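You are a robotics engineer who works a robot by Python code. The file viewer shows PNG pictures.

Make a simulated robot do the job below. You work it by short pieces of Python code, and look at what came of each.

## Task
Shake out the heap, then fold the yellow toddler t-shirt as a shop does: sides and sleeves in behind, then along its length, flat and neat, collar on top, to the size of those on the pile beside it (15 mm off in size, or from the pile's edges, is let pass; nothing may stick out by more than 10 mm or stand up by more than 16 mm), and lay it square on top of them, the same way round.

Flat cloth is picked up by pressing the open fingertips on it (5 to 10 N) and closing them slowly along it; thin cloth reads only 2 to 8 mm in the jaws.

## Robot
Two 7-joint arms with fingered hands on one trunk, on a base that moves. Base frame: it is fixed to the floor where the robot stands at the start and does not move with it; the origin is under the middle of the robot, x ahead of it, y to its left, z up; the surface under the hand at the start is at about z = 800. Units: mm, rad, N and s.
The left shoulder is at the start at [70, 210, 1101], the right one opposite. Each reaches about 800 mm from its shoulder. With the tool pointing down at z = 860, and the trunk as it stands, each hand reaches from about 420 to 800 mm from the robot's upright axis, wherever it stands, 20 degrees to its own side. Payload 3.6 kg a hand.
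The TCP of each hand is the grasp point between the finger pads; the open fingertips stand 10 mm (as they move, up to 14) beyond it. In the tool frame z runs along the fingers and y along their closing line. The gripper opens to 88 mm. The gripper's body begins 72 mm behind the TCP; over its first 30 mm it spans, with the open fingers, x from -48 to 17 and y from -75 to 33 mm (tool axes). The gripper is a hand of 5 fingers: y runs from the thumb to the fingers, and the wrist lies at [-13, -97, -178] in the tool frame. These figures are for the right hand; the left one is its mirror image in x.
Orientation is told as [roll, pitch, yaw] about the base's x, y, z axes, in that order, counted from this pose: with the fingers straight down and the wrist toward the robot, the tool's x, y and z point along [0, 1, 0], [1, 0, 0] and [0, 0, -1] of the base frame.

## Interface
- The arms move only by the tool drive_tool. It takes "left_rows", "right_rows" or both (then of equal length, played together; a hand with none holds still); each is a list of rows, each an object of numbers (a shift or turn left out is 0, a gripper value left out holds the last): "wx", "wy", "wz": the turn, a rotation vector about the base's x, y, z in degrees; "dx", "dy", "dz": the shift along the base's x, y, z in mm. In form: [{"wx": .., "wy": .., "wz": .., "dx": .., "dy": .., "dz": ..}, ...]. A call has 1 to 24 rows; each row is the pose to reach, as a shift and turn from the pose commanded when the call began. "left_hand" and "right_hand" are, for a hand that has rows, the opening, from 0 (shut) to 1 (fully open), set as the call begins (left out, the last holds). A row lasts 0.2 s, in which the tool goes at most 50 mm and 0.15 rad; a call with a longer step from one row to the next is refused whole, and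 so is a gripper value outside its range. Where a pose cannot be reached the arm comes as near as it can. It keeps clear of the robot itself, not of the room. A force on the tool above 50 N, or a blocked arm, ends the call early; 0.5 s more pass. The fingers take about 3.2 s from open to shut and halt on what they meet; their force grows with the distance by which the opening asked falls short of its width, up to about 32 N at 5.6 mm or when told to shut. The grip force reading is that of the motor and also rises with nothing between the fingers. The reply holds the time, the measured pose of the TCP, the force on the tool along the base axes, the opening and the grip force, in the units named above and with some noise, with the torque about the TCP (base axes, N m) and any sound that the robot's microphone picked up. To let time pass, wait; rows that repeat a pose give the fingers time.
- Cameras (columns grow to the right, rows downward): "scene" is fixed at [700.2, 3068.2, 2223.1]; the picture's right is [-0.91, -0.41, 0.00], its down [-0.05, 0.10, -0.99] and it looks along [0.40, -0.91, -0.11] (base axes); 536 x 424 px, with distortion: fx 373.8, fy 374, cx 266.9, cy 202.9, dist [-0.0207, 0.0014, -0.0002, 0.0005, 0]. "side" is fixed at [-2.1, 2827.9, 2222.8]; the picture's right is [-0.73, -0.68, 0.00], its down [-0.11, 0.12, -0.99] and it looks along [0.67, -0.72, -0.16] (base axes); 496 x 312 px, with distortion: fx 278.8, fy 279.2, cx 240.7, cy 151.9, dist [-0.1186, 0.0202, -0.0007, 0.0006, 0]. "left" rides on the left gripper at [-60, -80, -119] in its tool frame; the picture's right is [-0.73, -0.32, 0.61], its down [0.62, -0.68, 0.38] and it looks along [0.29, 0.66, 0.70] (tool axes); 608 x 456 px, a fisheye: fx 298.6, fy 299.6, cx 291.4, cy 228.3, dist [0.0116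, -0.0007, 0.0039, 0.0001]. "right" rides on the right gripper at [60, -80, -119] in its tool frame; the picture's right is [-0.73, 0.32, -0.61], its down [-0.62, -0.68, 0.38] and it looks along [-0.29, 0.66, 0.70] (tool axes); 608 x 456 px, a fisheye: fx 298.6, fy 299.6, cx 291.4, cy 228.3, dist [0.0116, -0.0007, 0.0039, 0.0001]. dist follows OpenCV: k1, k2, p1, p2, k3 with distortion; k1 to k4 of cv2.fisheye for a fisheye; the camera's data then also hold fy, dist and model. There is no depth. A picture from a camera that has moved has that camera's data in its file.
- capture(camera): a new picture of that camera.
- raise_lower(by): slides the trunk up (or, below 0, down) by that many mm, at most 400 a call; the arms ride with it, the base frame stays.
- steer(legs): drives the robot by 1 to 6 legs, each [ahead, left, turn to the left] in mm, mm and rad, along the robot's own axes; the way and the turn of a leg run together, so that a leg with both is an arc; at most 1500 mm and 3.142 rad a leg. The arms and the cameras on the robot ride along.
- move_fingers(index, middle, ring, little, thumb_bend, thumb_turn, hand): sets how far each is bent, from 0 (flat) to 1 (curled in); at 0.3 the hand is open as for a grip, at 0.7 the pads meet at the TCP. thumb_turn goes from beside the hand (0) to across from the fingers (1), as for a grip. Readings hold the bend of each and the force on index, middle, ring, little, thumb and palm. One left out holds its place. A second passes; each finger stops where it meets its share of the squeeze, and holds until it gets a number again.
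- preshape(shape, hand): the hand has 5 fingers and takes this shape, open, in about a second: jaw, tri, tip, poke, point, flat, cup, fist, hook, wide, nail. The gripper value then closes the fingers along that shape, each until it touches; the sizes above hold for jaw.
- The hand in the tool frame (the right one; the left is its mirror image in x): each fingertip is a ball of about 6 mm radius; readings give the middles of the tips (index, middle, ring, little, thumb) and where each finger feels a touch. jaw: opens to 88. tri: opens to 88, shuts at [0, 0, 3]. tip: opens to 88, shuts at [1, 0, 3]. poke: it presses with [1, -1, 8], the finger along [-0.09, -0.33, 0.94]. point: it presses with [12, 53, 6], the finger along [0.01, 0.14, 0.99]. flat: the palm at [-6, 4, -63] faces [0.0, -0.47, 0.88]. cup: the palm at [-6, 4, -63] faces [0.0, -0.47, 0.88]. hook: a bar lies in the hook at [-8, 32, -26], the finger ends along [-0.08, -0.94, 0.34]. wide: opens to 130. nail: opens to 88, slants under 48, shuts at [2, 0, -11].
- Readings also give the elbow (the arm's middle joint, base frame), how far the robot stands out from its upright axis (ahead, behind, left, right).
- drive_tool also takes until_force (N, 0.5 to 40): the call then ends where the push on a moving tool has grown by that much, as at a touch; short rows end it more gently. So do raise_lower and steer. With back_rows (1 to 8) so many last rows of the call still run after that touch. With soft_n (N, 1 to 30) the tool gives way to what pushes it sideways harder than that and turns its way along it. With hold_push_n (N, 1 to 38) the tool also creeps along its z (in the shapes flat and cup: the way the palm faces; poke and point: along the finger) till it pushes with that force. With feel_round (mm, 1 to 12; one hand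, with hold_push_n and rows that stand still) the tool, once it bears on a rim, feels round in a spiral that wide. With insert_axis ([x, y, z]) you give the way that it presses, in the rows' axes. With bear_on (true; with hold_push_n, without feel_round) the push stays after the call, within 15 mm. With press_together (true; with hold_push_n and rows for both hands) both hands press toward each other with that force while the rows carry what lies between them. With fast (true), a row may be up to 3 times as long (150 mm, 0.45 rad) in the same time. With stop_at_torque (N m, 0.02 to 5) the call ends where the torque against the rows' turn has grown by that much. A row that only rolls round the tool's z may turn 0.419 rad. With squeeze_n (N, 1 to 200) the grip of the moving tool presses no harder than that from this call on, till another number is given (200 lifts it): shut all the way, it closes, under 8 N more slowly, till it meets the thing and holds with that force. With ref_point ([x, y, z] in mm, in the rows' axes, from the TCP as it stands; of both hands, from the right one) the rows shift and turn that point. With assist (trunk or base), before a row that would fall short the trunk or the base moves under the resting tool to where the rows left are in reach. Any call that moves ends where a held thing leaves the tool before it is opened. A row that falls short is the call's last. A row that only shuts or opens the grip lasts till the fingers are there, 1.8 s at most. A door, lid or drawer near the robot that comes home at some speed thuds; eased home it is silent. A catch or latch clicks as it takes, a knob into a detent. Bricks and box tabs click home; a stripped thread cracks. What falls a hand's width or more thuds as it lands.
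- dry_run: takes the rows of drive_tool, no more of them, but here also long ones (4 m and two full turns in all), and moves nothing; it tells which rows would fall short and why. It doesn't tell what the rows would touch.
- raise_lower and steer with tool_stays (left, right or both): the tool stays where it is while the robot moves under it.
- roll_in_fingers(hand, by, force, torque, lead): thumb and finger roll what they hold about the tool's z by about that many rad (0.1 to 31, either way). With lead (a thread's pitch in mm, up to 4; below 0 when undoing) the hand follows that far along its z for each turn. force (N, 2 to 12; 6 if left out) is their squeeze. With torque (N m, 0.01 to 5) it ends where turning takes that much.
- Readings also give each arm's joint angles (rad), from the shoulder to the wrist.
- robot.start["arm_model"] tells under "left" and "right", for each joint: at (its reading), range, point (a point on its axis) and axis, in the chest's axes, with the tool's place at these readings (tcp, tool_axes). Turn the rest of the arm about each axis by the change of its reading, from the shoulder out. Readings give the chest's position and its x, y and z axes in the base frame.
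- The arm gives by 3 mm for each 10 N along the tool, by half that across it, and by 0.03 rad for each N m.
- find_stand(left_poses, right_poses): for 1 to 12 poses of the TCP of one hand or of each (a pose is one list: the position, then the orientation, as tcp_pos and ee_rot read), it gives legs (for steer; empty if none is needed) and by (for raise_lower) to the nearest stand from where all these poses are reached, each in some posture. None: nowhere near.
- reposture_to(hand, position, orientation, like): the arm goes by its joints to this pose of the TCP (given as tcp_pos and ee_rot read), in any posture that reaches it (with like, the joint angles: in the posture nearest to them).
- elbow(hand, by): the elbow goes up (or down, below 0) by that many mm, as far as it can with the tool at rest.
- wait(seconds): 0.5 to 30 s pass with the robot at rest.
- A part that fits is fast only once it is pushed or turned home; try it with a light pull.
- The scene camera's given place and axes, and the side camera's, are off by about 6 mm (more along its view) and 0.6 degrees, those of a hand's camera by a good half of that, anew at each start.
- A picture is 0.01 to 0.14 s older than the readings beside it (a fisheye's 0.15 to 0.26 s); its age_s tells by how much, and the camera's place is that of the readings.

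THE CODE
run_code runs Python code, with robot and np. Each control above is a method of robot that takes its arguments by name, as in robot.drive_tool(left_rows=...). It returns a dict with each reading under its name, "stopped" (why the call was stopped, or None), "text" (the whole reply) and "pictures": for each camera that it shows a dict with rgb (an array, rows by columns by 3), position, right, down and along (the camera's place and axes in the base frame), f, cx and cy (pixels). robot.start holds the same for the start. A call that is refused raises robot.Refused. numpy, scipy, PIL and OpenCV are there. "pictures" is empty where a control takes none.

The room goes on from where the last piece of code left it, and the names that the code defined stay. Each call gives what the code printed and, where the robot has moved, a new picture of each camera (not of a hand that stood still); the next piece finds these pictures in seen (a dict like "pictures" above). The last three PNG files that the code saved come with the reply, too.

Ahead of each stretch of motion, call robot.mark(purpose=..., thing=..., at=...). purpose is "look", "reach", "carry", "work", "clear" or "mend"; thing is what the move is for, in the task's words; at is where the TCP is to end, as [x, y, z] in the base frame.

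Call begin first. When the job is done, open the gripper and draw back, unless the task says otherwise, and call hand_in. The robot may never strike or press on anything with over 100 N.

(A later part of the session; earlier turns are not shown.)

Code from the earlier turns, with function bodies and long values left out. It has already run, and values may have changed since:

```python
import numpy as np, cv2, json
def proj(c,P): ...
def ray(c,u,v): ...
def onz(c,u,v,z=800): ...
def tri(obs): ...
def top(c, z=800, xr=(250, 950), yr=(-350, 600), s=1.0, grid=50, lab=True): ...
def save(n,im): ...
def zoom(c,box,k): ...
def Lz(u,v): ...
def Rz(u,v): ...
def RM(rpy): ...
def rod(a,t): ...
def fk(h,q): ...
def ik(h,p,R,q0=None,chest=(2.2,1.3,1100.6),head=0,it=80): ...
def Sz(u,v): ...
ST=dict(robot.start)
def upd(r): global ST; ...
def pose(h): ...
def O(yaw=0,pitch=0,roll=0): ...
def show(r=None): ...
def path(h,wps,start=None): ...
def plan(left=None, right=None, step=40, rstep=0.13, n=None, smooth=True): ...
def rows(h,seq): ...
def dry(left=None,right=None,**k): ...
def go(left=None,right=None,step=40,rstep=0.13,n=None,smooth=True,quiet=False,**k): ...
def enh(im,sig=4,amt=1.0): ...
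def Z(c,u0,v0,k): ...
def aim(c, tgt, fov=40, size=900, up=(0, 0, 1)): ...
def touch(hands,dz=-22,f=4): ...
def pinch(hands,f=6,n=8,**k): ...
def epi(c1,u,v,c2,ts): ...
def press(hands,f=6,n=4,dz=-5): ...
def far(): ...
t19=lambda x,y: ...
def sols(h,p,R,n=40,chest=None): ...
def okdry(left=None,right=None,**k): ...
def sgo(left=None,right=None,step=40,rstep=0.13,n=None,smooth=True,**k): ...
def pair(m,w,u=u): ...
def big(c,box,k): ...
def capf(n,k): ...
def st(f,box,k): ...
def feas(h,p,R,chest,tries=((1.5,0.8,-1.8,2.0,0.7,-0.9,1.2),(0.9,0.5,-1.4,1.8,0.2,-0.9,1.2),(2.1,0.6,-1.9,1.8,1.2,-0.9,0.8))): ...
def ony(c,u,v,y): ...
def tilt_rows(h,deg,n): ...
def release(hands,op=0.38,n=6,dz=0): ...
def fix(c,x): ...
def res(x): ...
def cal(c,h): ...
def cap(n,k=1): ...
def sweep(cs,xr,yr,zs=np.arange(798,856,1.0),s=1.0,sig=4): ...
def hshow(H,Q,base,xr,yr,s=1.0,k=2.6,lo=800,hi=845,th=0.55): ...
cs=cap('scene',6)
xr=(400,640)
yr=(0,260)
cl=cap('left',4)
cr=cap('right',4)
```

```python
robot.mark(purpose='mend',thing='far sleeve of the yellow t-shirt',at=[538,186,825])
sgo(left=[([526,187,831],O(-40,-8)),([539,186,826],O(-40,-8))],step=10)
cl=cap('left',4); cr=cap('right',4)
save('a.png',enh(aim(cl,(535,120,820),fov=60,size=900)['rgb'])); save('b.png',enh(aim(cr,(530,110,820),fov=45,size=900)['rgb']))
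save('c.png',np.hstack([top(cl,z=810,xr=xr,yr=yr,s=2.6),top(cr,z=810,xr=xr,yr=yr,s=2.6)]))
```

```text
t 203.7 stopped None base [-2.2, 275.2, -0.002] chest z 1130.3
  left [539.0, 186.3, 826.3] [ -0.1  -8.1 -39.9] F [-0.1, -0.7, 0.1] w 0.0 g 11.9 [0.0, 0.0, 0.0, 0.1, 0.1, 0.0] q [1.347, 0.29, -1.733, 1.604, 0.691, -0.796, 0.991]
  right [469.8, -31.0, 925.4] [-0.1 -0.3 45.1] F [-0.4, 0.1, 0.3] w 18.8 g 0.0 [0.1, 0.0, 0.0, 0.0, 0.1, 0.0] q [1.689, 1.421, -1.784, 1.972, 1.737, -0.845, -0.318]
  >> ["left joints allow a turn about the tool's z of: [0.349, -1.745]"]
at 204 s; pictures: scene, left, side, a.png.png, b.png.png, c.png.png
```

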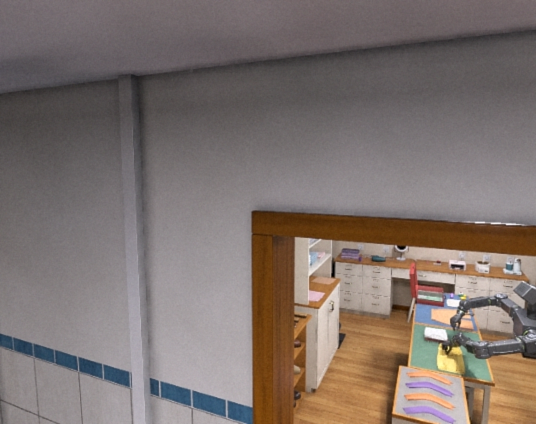

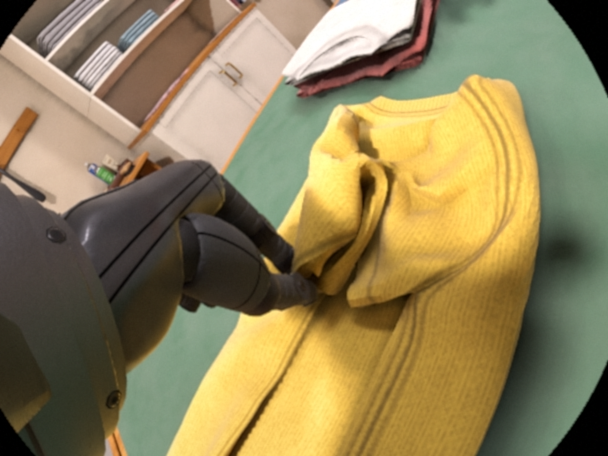

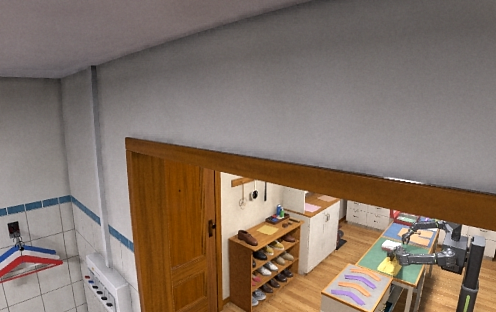

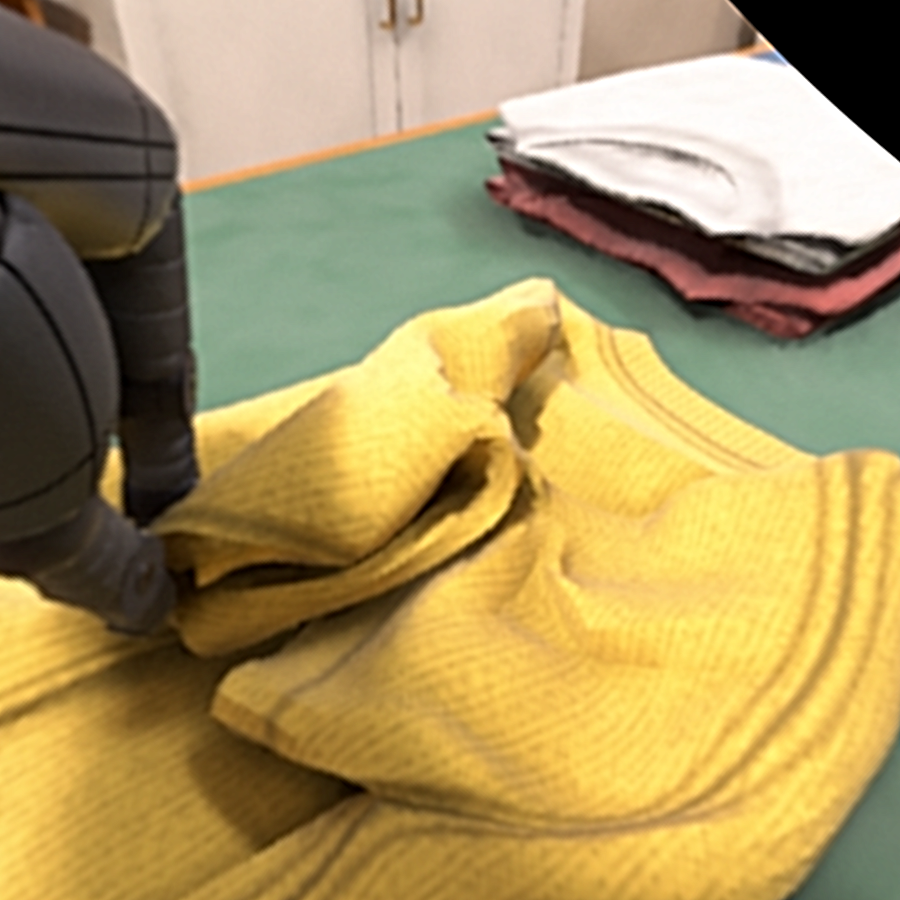

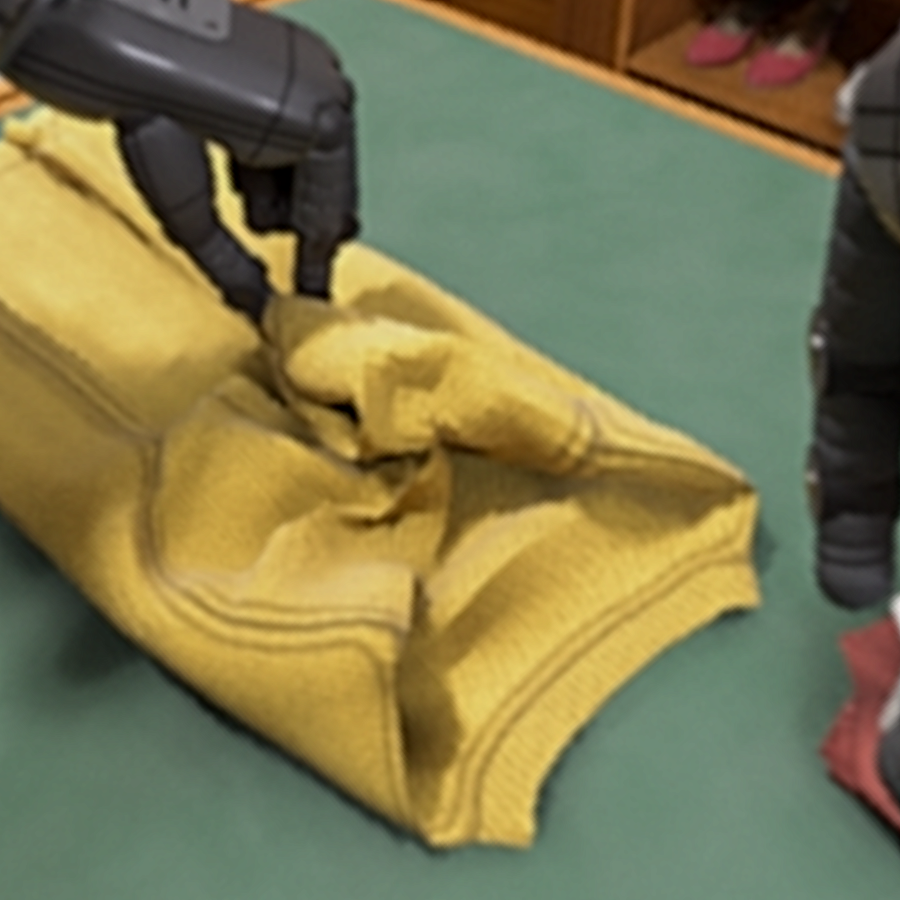

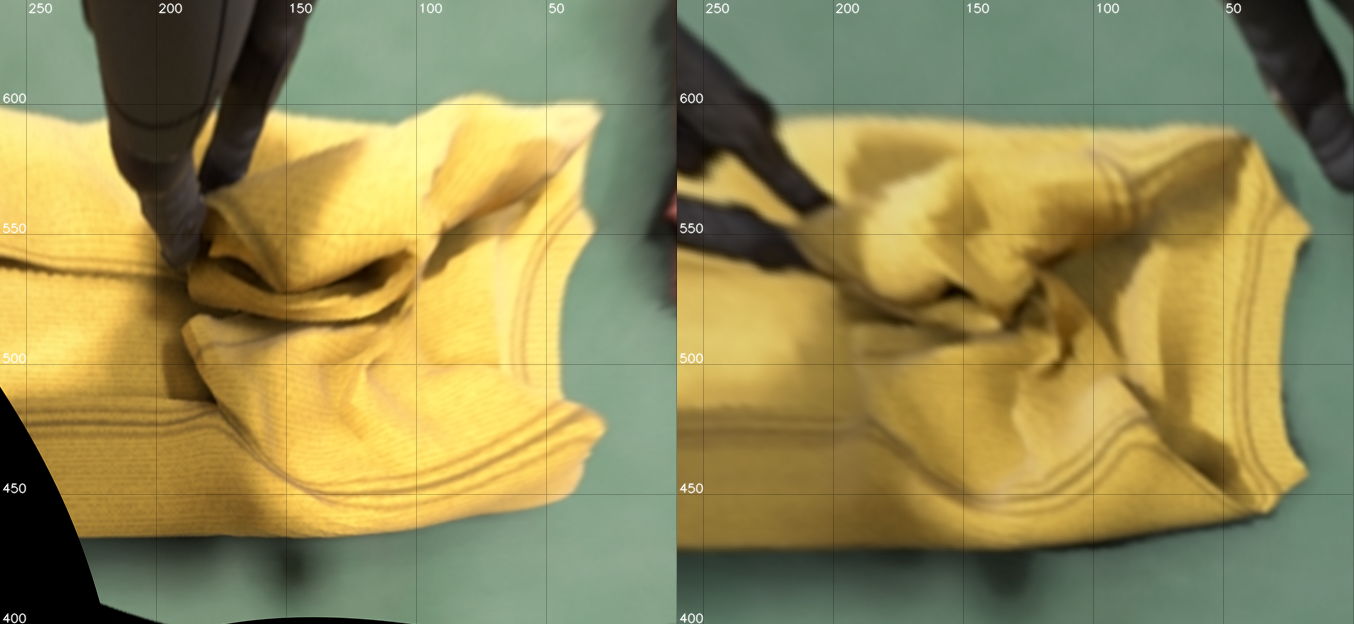

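```python
robot.mark(purpose='clear',thing='far sleeve of the yellow t-shirt',at=[530,192,850])
sgo(left=[([537,188,823],O(-40,-8))],n=3,left_hand=0.25,quiet=True)
sgo(left=[([529,195,824],O(-40,-8)),([526,192,850],O(-42,-6))],step=14,quiet=True)
c1=cap('left',4)
robot.mark(purpose='reach',thing='far sleeve upper corner',at=[535,125,885])
sgo(left=[([530,165,880],O(-45,-4))],step=25,quiet=True,left_hand=0.38)
c2=cap('left',4)
sgo(left=[([535,135,885],O(-48,-3))],step=25)
c3=cap('left',4); cr=cap('right',4)
xr=(410,630);yr=(10,230)
H,Q=sweep([c1,c2,c3],xr,yr,sig=3.5)
save('a.png',np.hstack([enh(aim(c2,(525,120,820),fov=55,size=800)['rgb']),enh(aim(cr,(530,110,820),fov=42,size=800)['rgb'])]))
save('b.png',np.hstack([top(c3,z=822,xr=xr,yr=yr,s=3.4),hshow(H,Q,None,xr,yr,k=3.4,th=0.4)]))
```

```text
t 207.9 stopped None base [-2.1, 275.2, -0.002] chest z 1129.1
  left [535.2, 135.7, 885.3] [  0.1  -2.8 -48.1] F [-0.3, -0.4, 0.3] w 35.0 g 0.1 [0.0, 0.0, 0.0, 0.0, 0.0, 0.0] q [1.504, 0.133, -1.709, 1.466, 1.089, -0.833, 0.696]
  right [469.8, -30.9, 925.6] [-0.1 -0.3 45.1] F [-0.7, -0.3, -0.2] w 18.8 g 0.1 [0.0, 0.1, 0.0, 0.0, 0.1, 0.0] q [1.691, 1.421, -1.782, 1.974, 1.735, -0.848, -0.314]
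  >> ["left joints allow a turn about the tool's z of: [1.222, -1.396]"]
at 208 s; pictures: scene, left, side, a.png.png, b.png.png
```

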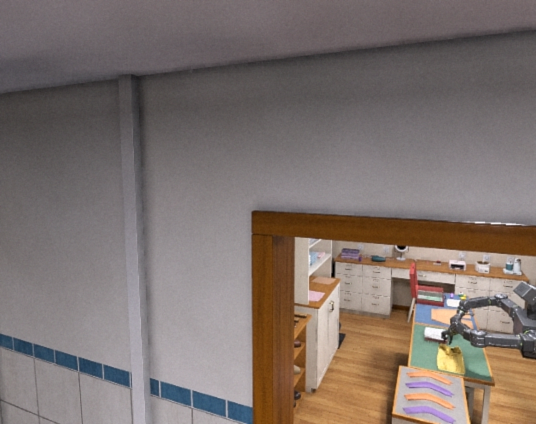

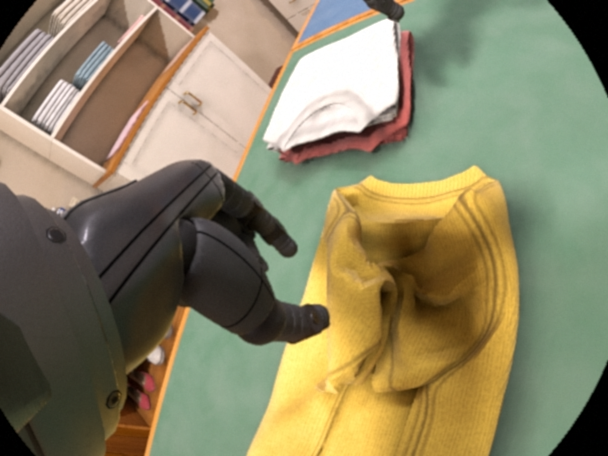

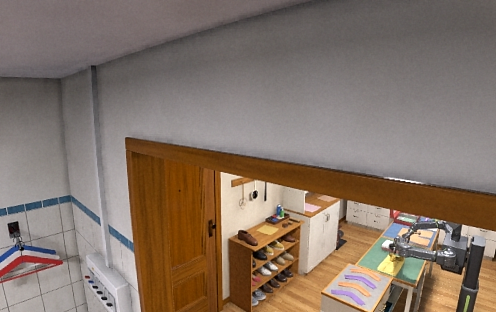

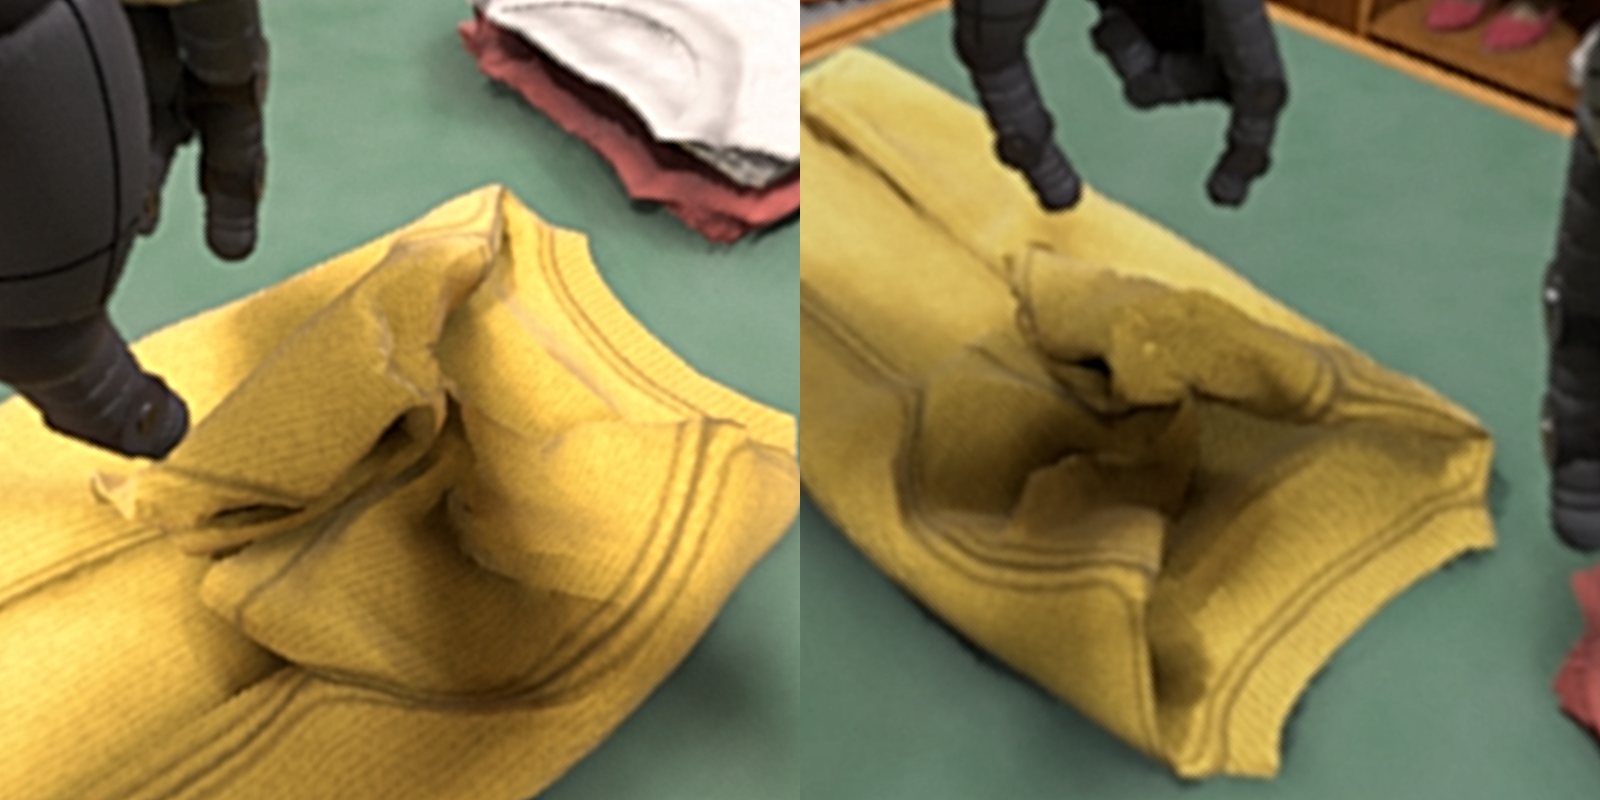

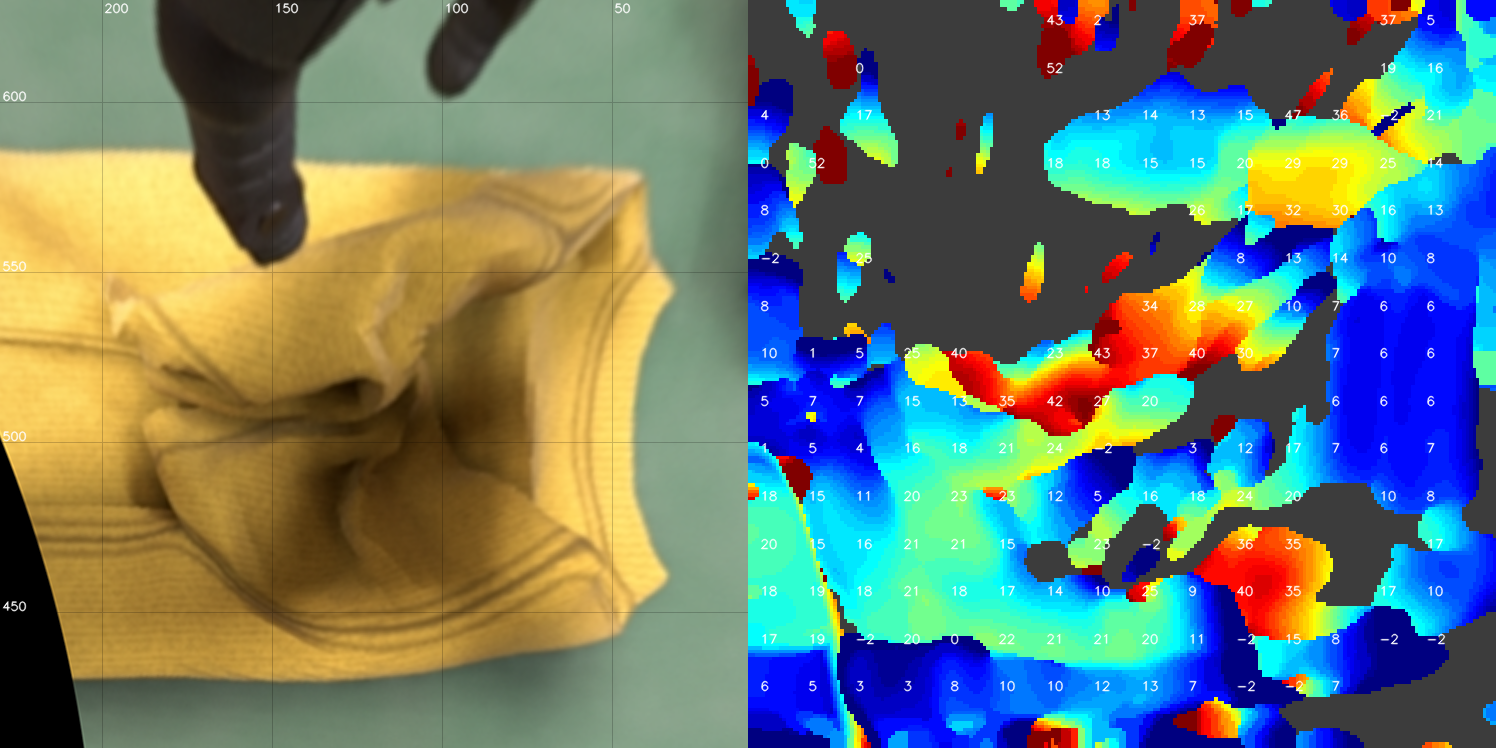

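```python
va=aim(c3,(525,110,825),fov=45,size=900); vb=aim(cr,(525,105,825),fov=30,size=900); vc=aim(c1,(525,110,825),fov=50,size=900)
def gridim(im,st=100):
    im=enh(im).copy()
    for i in range(0,im.shape[1],st):
        cv2.line(im,(i,0),(i,8),(255,255,255),1); cv2.putText(im,str(i),(i+2,20),0,0.4,(255,255,255),1)
    for i in range(0,im.shape[0],st):
        cv2.line(im,(0,i),(8,i),(255,255,255),1); cv2.putText(im,str(i),(10,i+4),0,0.4,(255,255,255),1)
    return im
save('a.png',gridim(va['rgb'])); save('b.png',gridim(vb['rgb'])); save('c.png',gridim(vc['rgb']))
print({k:v for k,v in ST.items() if 'stand' in k or 'out' in k})
print(list(ST.keys()))
```

```text
{"left joints allow a turn about the tool's z of": [1.222, -1.396], 'stands out': [580.0, 270.0, 280.0, 580.0]}
['stopped', 'text', 'time', 'left_tcp_pos', 'left_ee_rot', 'left_wrist_force', 'left_moment', 'left_width', 'left_finger_force', 'left_shape', 'left_bend', 'left_finger forces', 'left_fingertips', 'left_joint angles', 'left_elbow', 'right_tcp_pos', 'right_ee_rot', 'right_wrist_force', 'right_moment', 'right_width', 'right_finger_force', 'right_shape', 'right_bend', 'right_finger forces', 'right_fingertips', 'right_joint angles', 'right_elbow', "left joints allow a turn about the tool's z of", 'trunk travel left (down, up)', 'robot x, y, heading', 'stands out', 'chest position', 'chest axes', 'pictures']
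at 208 s; pictures: a.png.png, b.png.png, c.png.png
```

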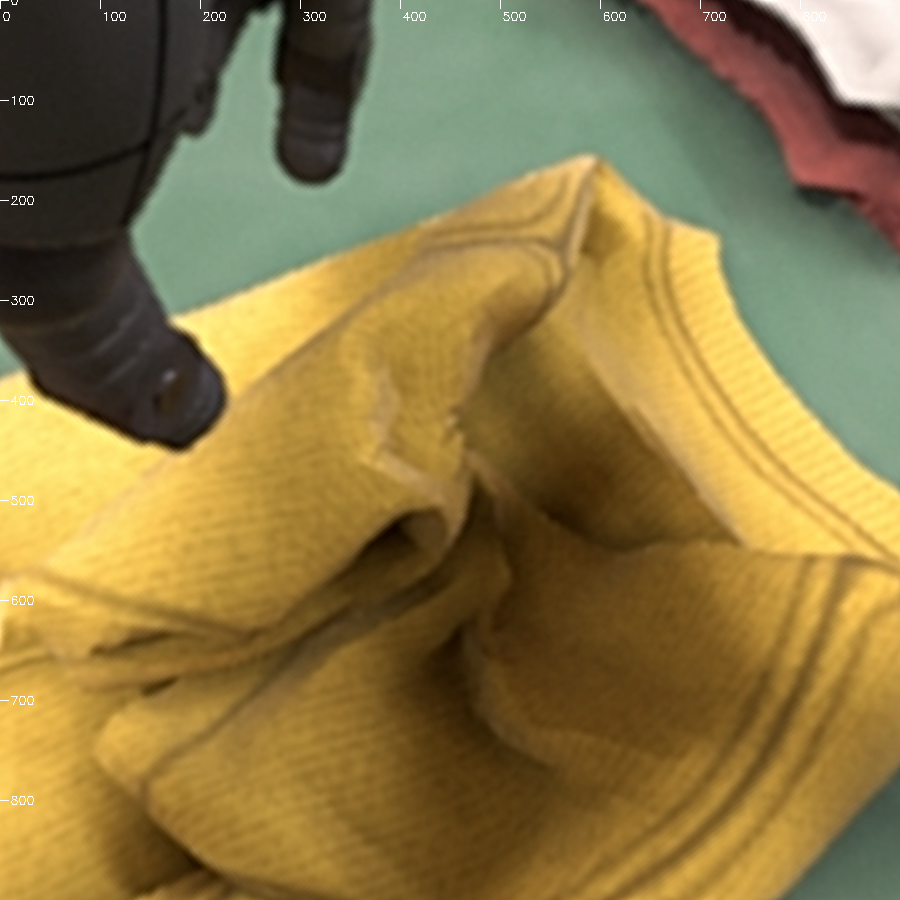

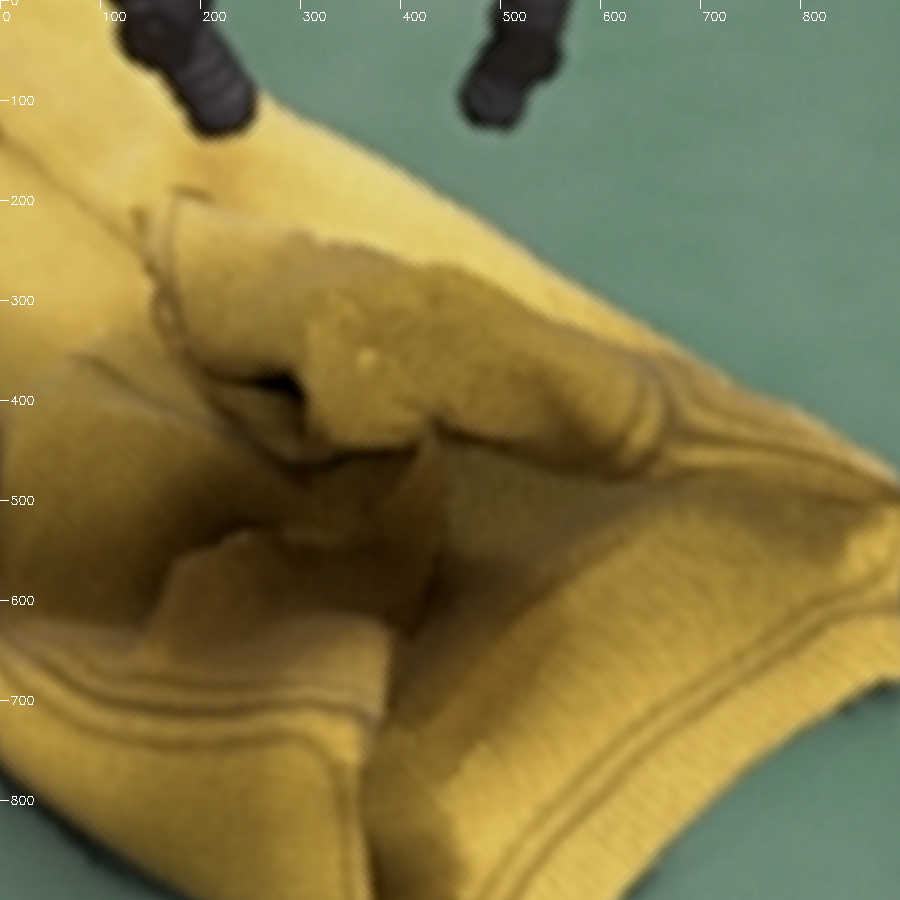

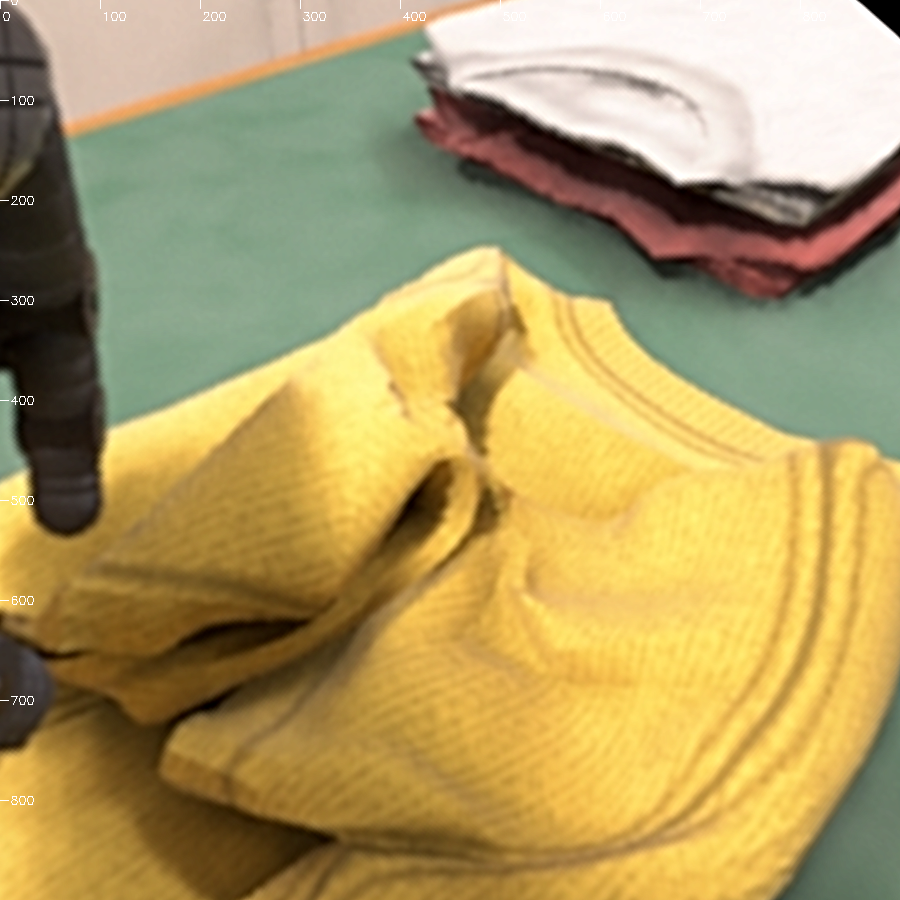

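```python
print('far shoulder pt',tri([(va,566,255),(vb,672,440)]))
print('near shoulder pt',tri([(va,845,562),(vb,372,715),(vc,828,446)]))
print('far hood top',tri([(va,420,510),(vb,303,380),(vc,452,460)]))
print('far hood top2',tri([(va,420,510),(vc,452,460)]))
print('far fold corner',tri([(va,596,162),(vc,497,252)]))
print('far collar tip',tri([(va,718,240),(vc,608,303)]))
print('near cuff low',tri([(va,97,752),(vc,162,762)]))
print('near up corner',tri([(va,478,465),(vb,430,432)]))
print('far cuff dip',tri([(va,255,635),(vc,320,615)]))
```

```text
far shoulder pt (array([546.7,  70.9, 835.5]), [array([0.5, 1.6]), array([ 1.1, -1.4])])
near shoulder pt (array([467.3,  67.3, 836.8]), [array([ 5.5, -0.6]), array([-0.5, -1.6]), array([-3.6,  2.1])])
far hood top (array([508.3, 125. , 842.1]), [array([1.3, 0.2]), array([ 1.7, -3.2]), array([1. , 2.9])])
far hood top2 (array([508. , 125.5, 843.3]), [array([-0.4, -0.3]), array([0.4, 0.2])])
far fold corner (array([577.5,  41.8, 821.4]), [array([-2.2, -1.4]), array([2. , 0.8])])
far collar tip (array([553.1,  21.9, 807.7]), [array([-1.4, -0.9]), array([1.3, 0.5])])
near cuff low (array([508.1, 188.9, 816.9]), [array([-3.8, -1.9]), array([4.2, 1.4])])
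near up corner (array([520. , 107.7, 829.2]), [array([ -3.4, -12.3]), array([-9.2,  8.8])])
far cuff dip (array([508.3, 156.9, 827.1]), [array([2.2, 1.4]), array([-2.3, -1. ])])
at 208 s; pictures: none, as the robot has not moved
```

```python
robot.mark(purpose='reach',thing='far shoulder fold of the yellow t-shirt',at=[510,135,810])
r=upd(robot.preshape(shape='flat',hand='left')); show()
print(ST['left_fingertips'],ST['left_bend'])
p,R=pose('left')
ft=np.array(ST['left_fingertips'],float).reshape(5,3); print(ft)
print((ft-p)@R)
print(r['text'])
```

```text
t 208.8 stopped None base [-2.1, 275.2, -0.002] chest z 1129.1
  left [535.3, 135.6, 885.1] [  0.1  -2.9 -48.1] F [-0.2, -0.6, 0.5] w 80.5 g 0.0 [0.0, 0.0, 0.0, 0.0, 0.0, 0.0] q [1.504, 0.134, -1.709, 1.466, 1.087, -0.833, 0.698]
  right [469.8, -31.1, 925.4] [-0.1 -0.3 45.1] F [-0.4, -0.2, 0.2] w 18.8 g 0.1 [0.0, 0.1, 0.0, 0.1, 0.0, 0.0] q [1.691, 1.421, -1.782, 1.972, 1.737, -0.848, -0.316]
[[-8.5, 78.6, -19.5], [8.5, 86.6, -13.4], [27.0, 76.8, -14.6], [46.2, 56.0, -23.9], [-38.0, 45.1, -38.8]] [0.01, 0.02, 0.06, 0.15, 0.33, 0.06]
[[ -8.5  78.6 -19.5]
 [  8.5  86.6 -13.4]
 [ 27.   76.8 -14.6]
 [ 46.2  56.  -23.9]
 [-38.   45.1 -38.8]]
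[[-444.4 -366.7  886.2]
 [-426.4 -361.   880.4]
 [-419.2 -341.4  882.6]
 [-418.9 -313.6  893.3]
 [-488.8 -362.4  905.6]]
time: 208.8
left_tcp_pos: [535.3, 135.6, 885.1]
left_ee_rot: [0.002, -0.051, -0.839]
left_wrist_force: [-0.2, -0.6, 0.5]
left_moment: [0.09, 0.01, 0.03]
left_width: 80.5
left_finger_force: 0.0
left_shape: flat
left_bend: [0.01, 0.02, 0.06, 0.15, 0.33, 0.06]
left_finger forces: [0.0, 0.0, 0.0, 0.0, 0.0, 0.0]
left_fingertips: [[-8.5, 78.6, -19.5], [8.5, 86.6, -13.4], [27.0, 76.8, -14.6], [46.2, 56.0, -23.9], [-38.0, 45.1, -38.8]]
left_joint angles: [1.504, 0.134, -1.709, 1.466, 1.087, -0.833, 0.698]
left_elbow: [377.0, 498.0, 1105.0]
right_tcp_pos: [469.8, -31.1, 925.4]
right_ee_rot: [-0.002, -0.005, 0.787]
right_wrist_force: [-0.4, -0.2, 0.2]
right_moment: [0.04, -0.05, -0.01]
right_width: 18.8
right_finger_force: 0.1
right_shape: tip
right_bend: [0.6, 0.93, 0.95, 0.97, 0.62, 1.0]
right_finger forces: [0.0, 0.1, 0.0, 0.1, 0.0, 0.0]
right_fingertips: [[-0.7, 16.7, 2.9], [-7.3, -2.4, -38.9], [-21.1, -6.4, -46.5], [-30.7, -6.4, -52.2], [0.4, -15.4, 2.9]]
right_joint angles: [1.691, 1.421, -1.782, 1.972, 1.737, -0.848, -0.316]
right_elbow: [144.0, -234.0, 1132.0]
trunk travel left (down, up): [-666.0, 274.0]
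robot x, y, heading: [-2.1, 275.2, -0.002]
stands out: [620.0, 270.0, 280.0, 580.0]
chest position: [3.2, 273.4, 1129.1]
chest axes: [[1.0, -0.0001, -0.0028], [0.0001, 1.0, 0.0017], [0.0028, -0.0017, 1.0]]
at 209 s; pictures: scene, left, side
```

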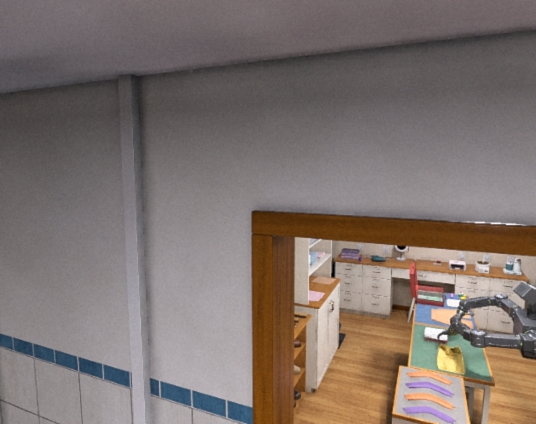

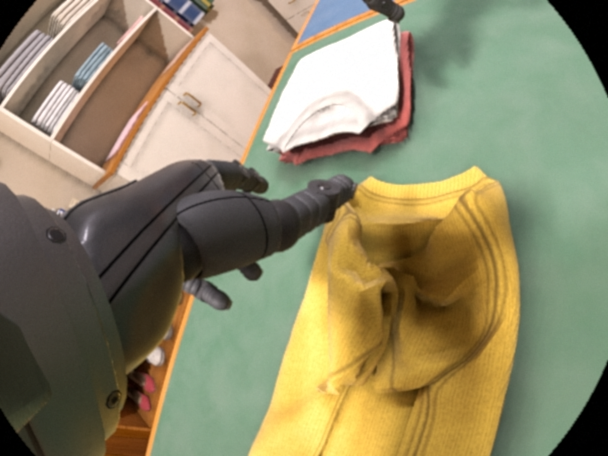

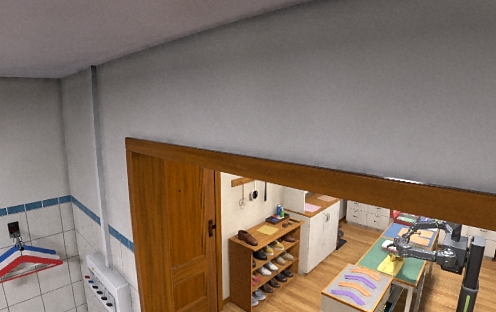

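```python
MT={'left':np.array([8.5,86.6,-13.4]),'right':np.array([-8.5,86.6,-13.4])}
def FP(h,P,R): return (np.array(P,float)-R@MT[h],R)
def ftips(h):
    p,R=pose(h); return (p+np.array(ST[h+'_fingertips'])@R.T).round(0)
Rf=O(-30,-18)
seq=[FP('left',[578,72,865],Rf),FP('left',[582,69,842],Rf),FP('left',[600,60,821],Rf)]
print([s[0].round(0) for s in seq])
print(okdry(left=seq+[FP('left',[602,59,808],Rf)],step=20))
robot.mark(purpose='work',thing='far shoulder fold of the yellow t-shirt',at=[float(v) for v in seq[-1][0]])
sgo(left=seq[:2],step=25,quiet=True)
sgo(left=seq[2:],step=8,until_force=6)
print(ftips('left'))
cl=cap('left',3); cr=cap('right',4)
save('a.png',enh(aim(cr,(530,100,820),fov=48,size=900)['rgb']))
```

```text
[array([506., 104., 825.]), array([510., 101., 802.]), array([528.,  92., 781.])]
True
t 212.0 stopped None base [-2.1, 275.2, -0.002] chest z 1130.3
  left [527.4, 91.7, 781.9] [  0.1 -18.1 -30. ] F [-0.5, 0.1, 0.0] w 0.0 g 0.0 [0.1, 0.1, 0.0, 0.1, 0.0, 0.1] q [1.169, -0.012, -1.77, 1.375, 0.204, -0.925, 1.426]
  right [469.8, -31.1, 925.4] [-0.1 -0.3 45.1] F [-0.3, -0.3, 0.0] w 18.8 g 0.0 [0.1, 0.0, 0.0, 0.1, 0.0, 0.0] q [1.689, 1.421, -1.784, 1.972, 1.735, -0.845, -0.314]
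  >> ["left joints allow a turn about the tool's z of: [1.745, -0.698]"]
[[584.  47. 828.]
 [600.  59. 825.]
 [604.  79. 827.]
 [594. 106. 830.]
 [539.  45. 834.]]
at 212 s; pictures: scene, left, side, a.png.png
```

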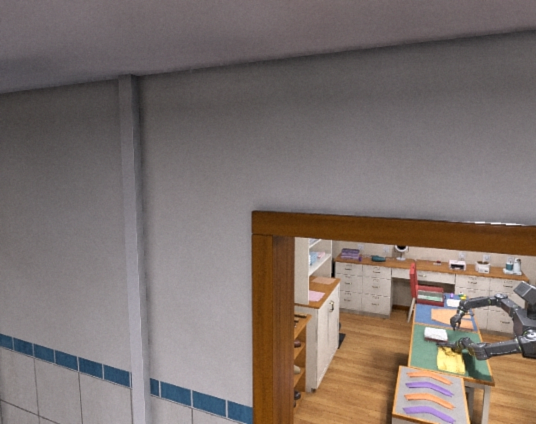

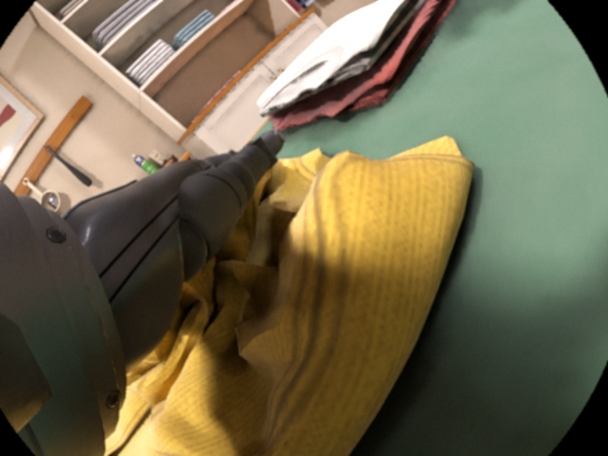

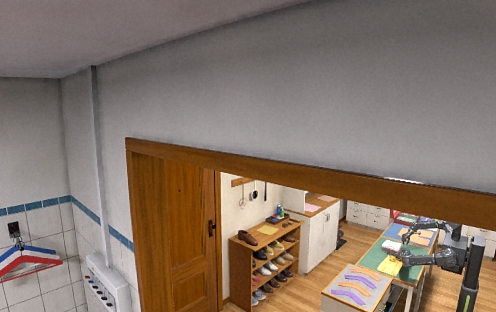

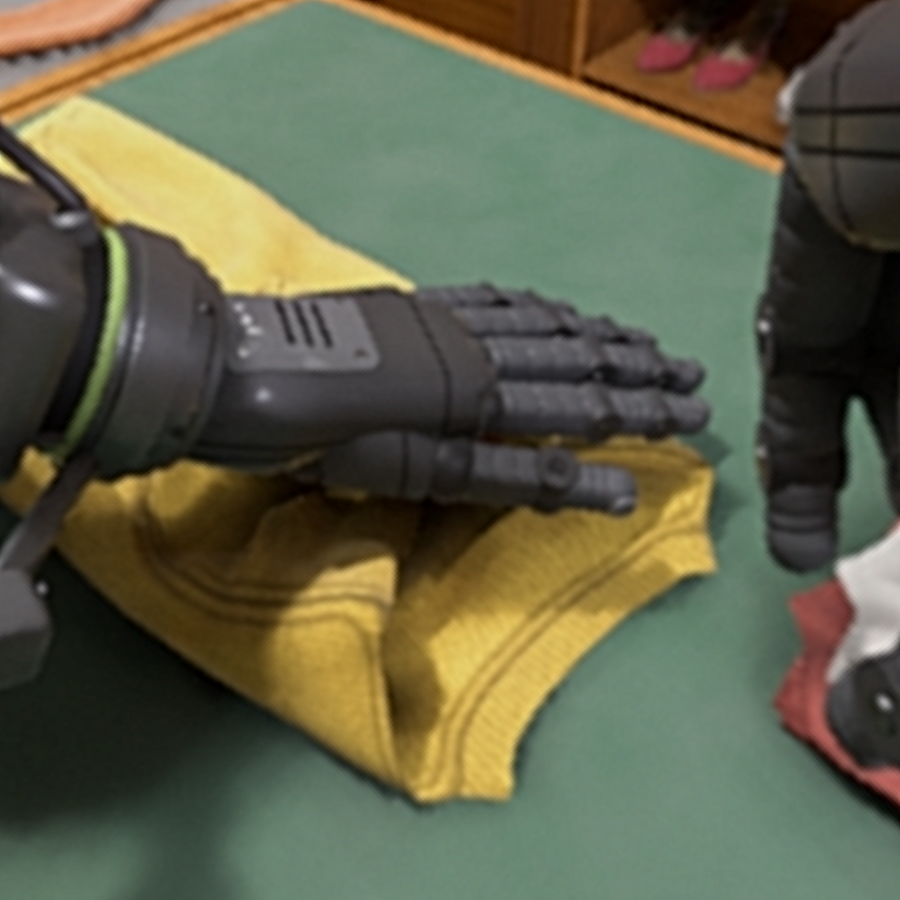

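```python
p,R=pose('left')
r=go(left=[(p+[3,-2,-22],Rf)],step=5,until_force=12)
print(ftips('left'))
cr=cap('right',4); a=enh(aim(cr,(530,100,820),fov=48,size=800)['rgb'])
save('a.png',a)
```

```text
t 213.4 stopped None base [-2.1, 275.2, -0.002] chest z 1130.5
  left [530.4, 90.1, 760.6] [  0.2 -18.2 -29.9] F [0.0, -0.6, 2.0] w 0.0 g 0.1 [0.1, 0.5, 0.1, 0.0, 0.1, 0.0] q [1.072, -0.026, -1.709, 1.297, 0.134, -0.885, 1.367]
  right [469.6, -30.9, 925.6] [-0.1 -0.3 45.1] F [-0.5, -0.6, 0.2] w 18.8 g 0.1 [0.0, 0.0, 0.0, 0.0, 0.1, 0.0] q [1.689, 1.419, -1.784, 1.972, 1.735, -0.845, -0.316]
  >> ["left joints allow a turn about the tool's z of: [1.047, -0.873]"]
[[587.  46. 807.]
 [604.  57. 805.]
 [606.  77. 806.]
 [597. 105. 809.]
 [542.  44. 813.]]
at 213 s; pictures: scene, left, side, a.png.png
```

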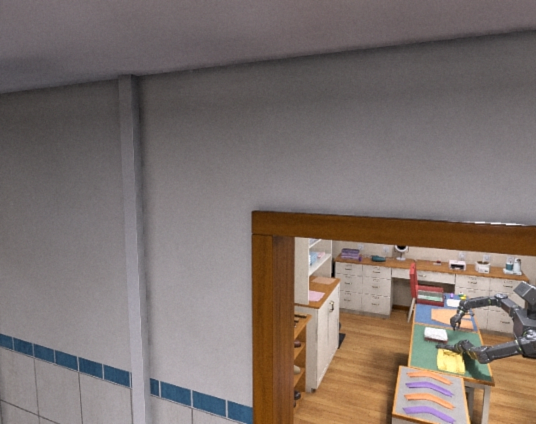

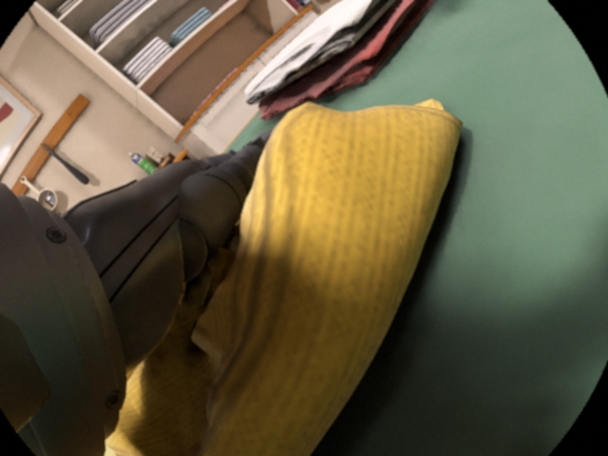

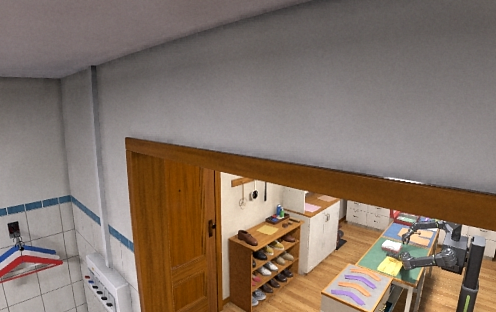

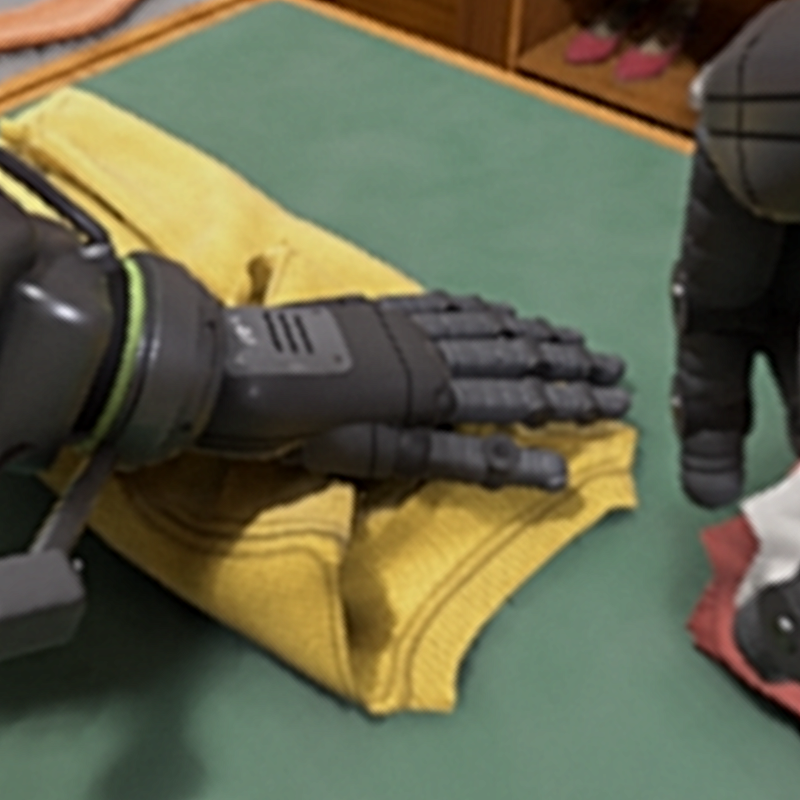

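```python
p,R=pose('left')
r=go(left=[(p+[0,0,-6],Rf)],n=3,until_force=9)
robot.mark(purpose='clear',thing='far shoulder fold of the yellow t-shirt',at=[520,105,830])
sgo(left=[(p+[0,0,30],Rf),(p+[-15,25,75],Rf)],step=25)
cl=cap('left',3); cr=cap('right',4)
save('a.png',np.hstack([enh(aim(cl,(535,100,820),fov=60,size=800)['rgb']),enh(aim(cr,(530,100,820),fov=48,size=800)['rgb'])]))
```

```text
t 214.6 stopped None base [-2.1, 275.2, -0.002] chest z 1130.1
  left [531.0, 89.2, 757.2] [ -0.3 -18.8 -29.8] F [-0.1, 0.6, 7.4] w 80.5 g 0.0 [0.0, 1.9, 1.6, 0.0, 0.0, 0.1] q [1.014, -0.024, -1.642, 1.283, 0.089, -0.873, 1.318]
  right [469.4, -30.9, 925.7] [-0.1 -0.3 45.1] F [-0.3, -0.2, 0.1] w 18.8 g 0.1 [0.0, 0.0, 0.1, 0.0, 0.1, 0.0] q [1.689, 1.419, -1.784, 1.97, 1.737, -0.845, -0.316]
  >> ["left joints allow a turn about the tool's z of: [1.047, -0.698]"]
t 216.1 stopped None base [-2.2, 275.2, -0.002] chest z 1131.2
  left [515.1, 115.6, 831.8] [  0.2 -17.4 -30. ] F [0.0, -0.1, -0.6] w 80.5 g 0.0 [0.0, 0.0, 0.0, 0.0, 0.0, 0.0] q [1.133, 0.105, -1.588, 1.6, 0.246, -1.079, 1.246]
  right [469.8, -30.9, 924.9] [-0.1 -0.3 45.1] F [-0.3, -0.2, -0.5] w 18.8 g 0.0 [0.0, 0.0, 0.1, 0.0, 0.0, 0.0] q [1.686, 1.419, -1.785, 1.97, 1.735, -0.841, -0.318]
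  >> ["left joints allow a turn about the tool's z of: [0.873, -1.222]"]
at 216 s; pictures: scene, left, side, a.png.png
```

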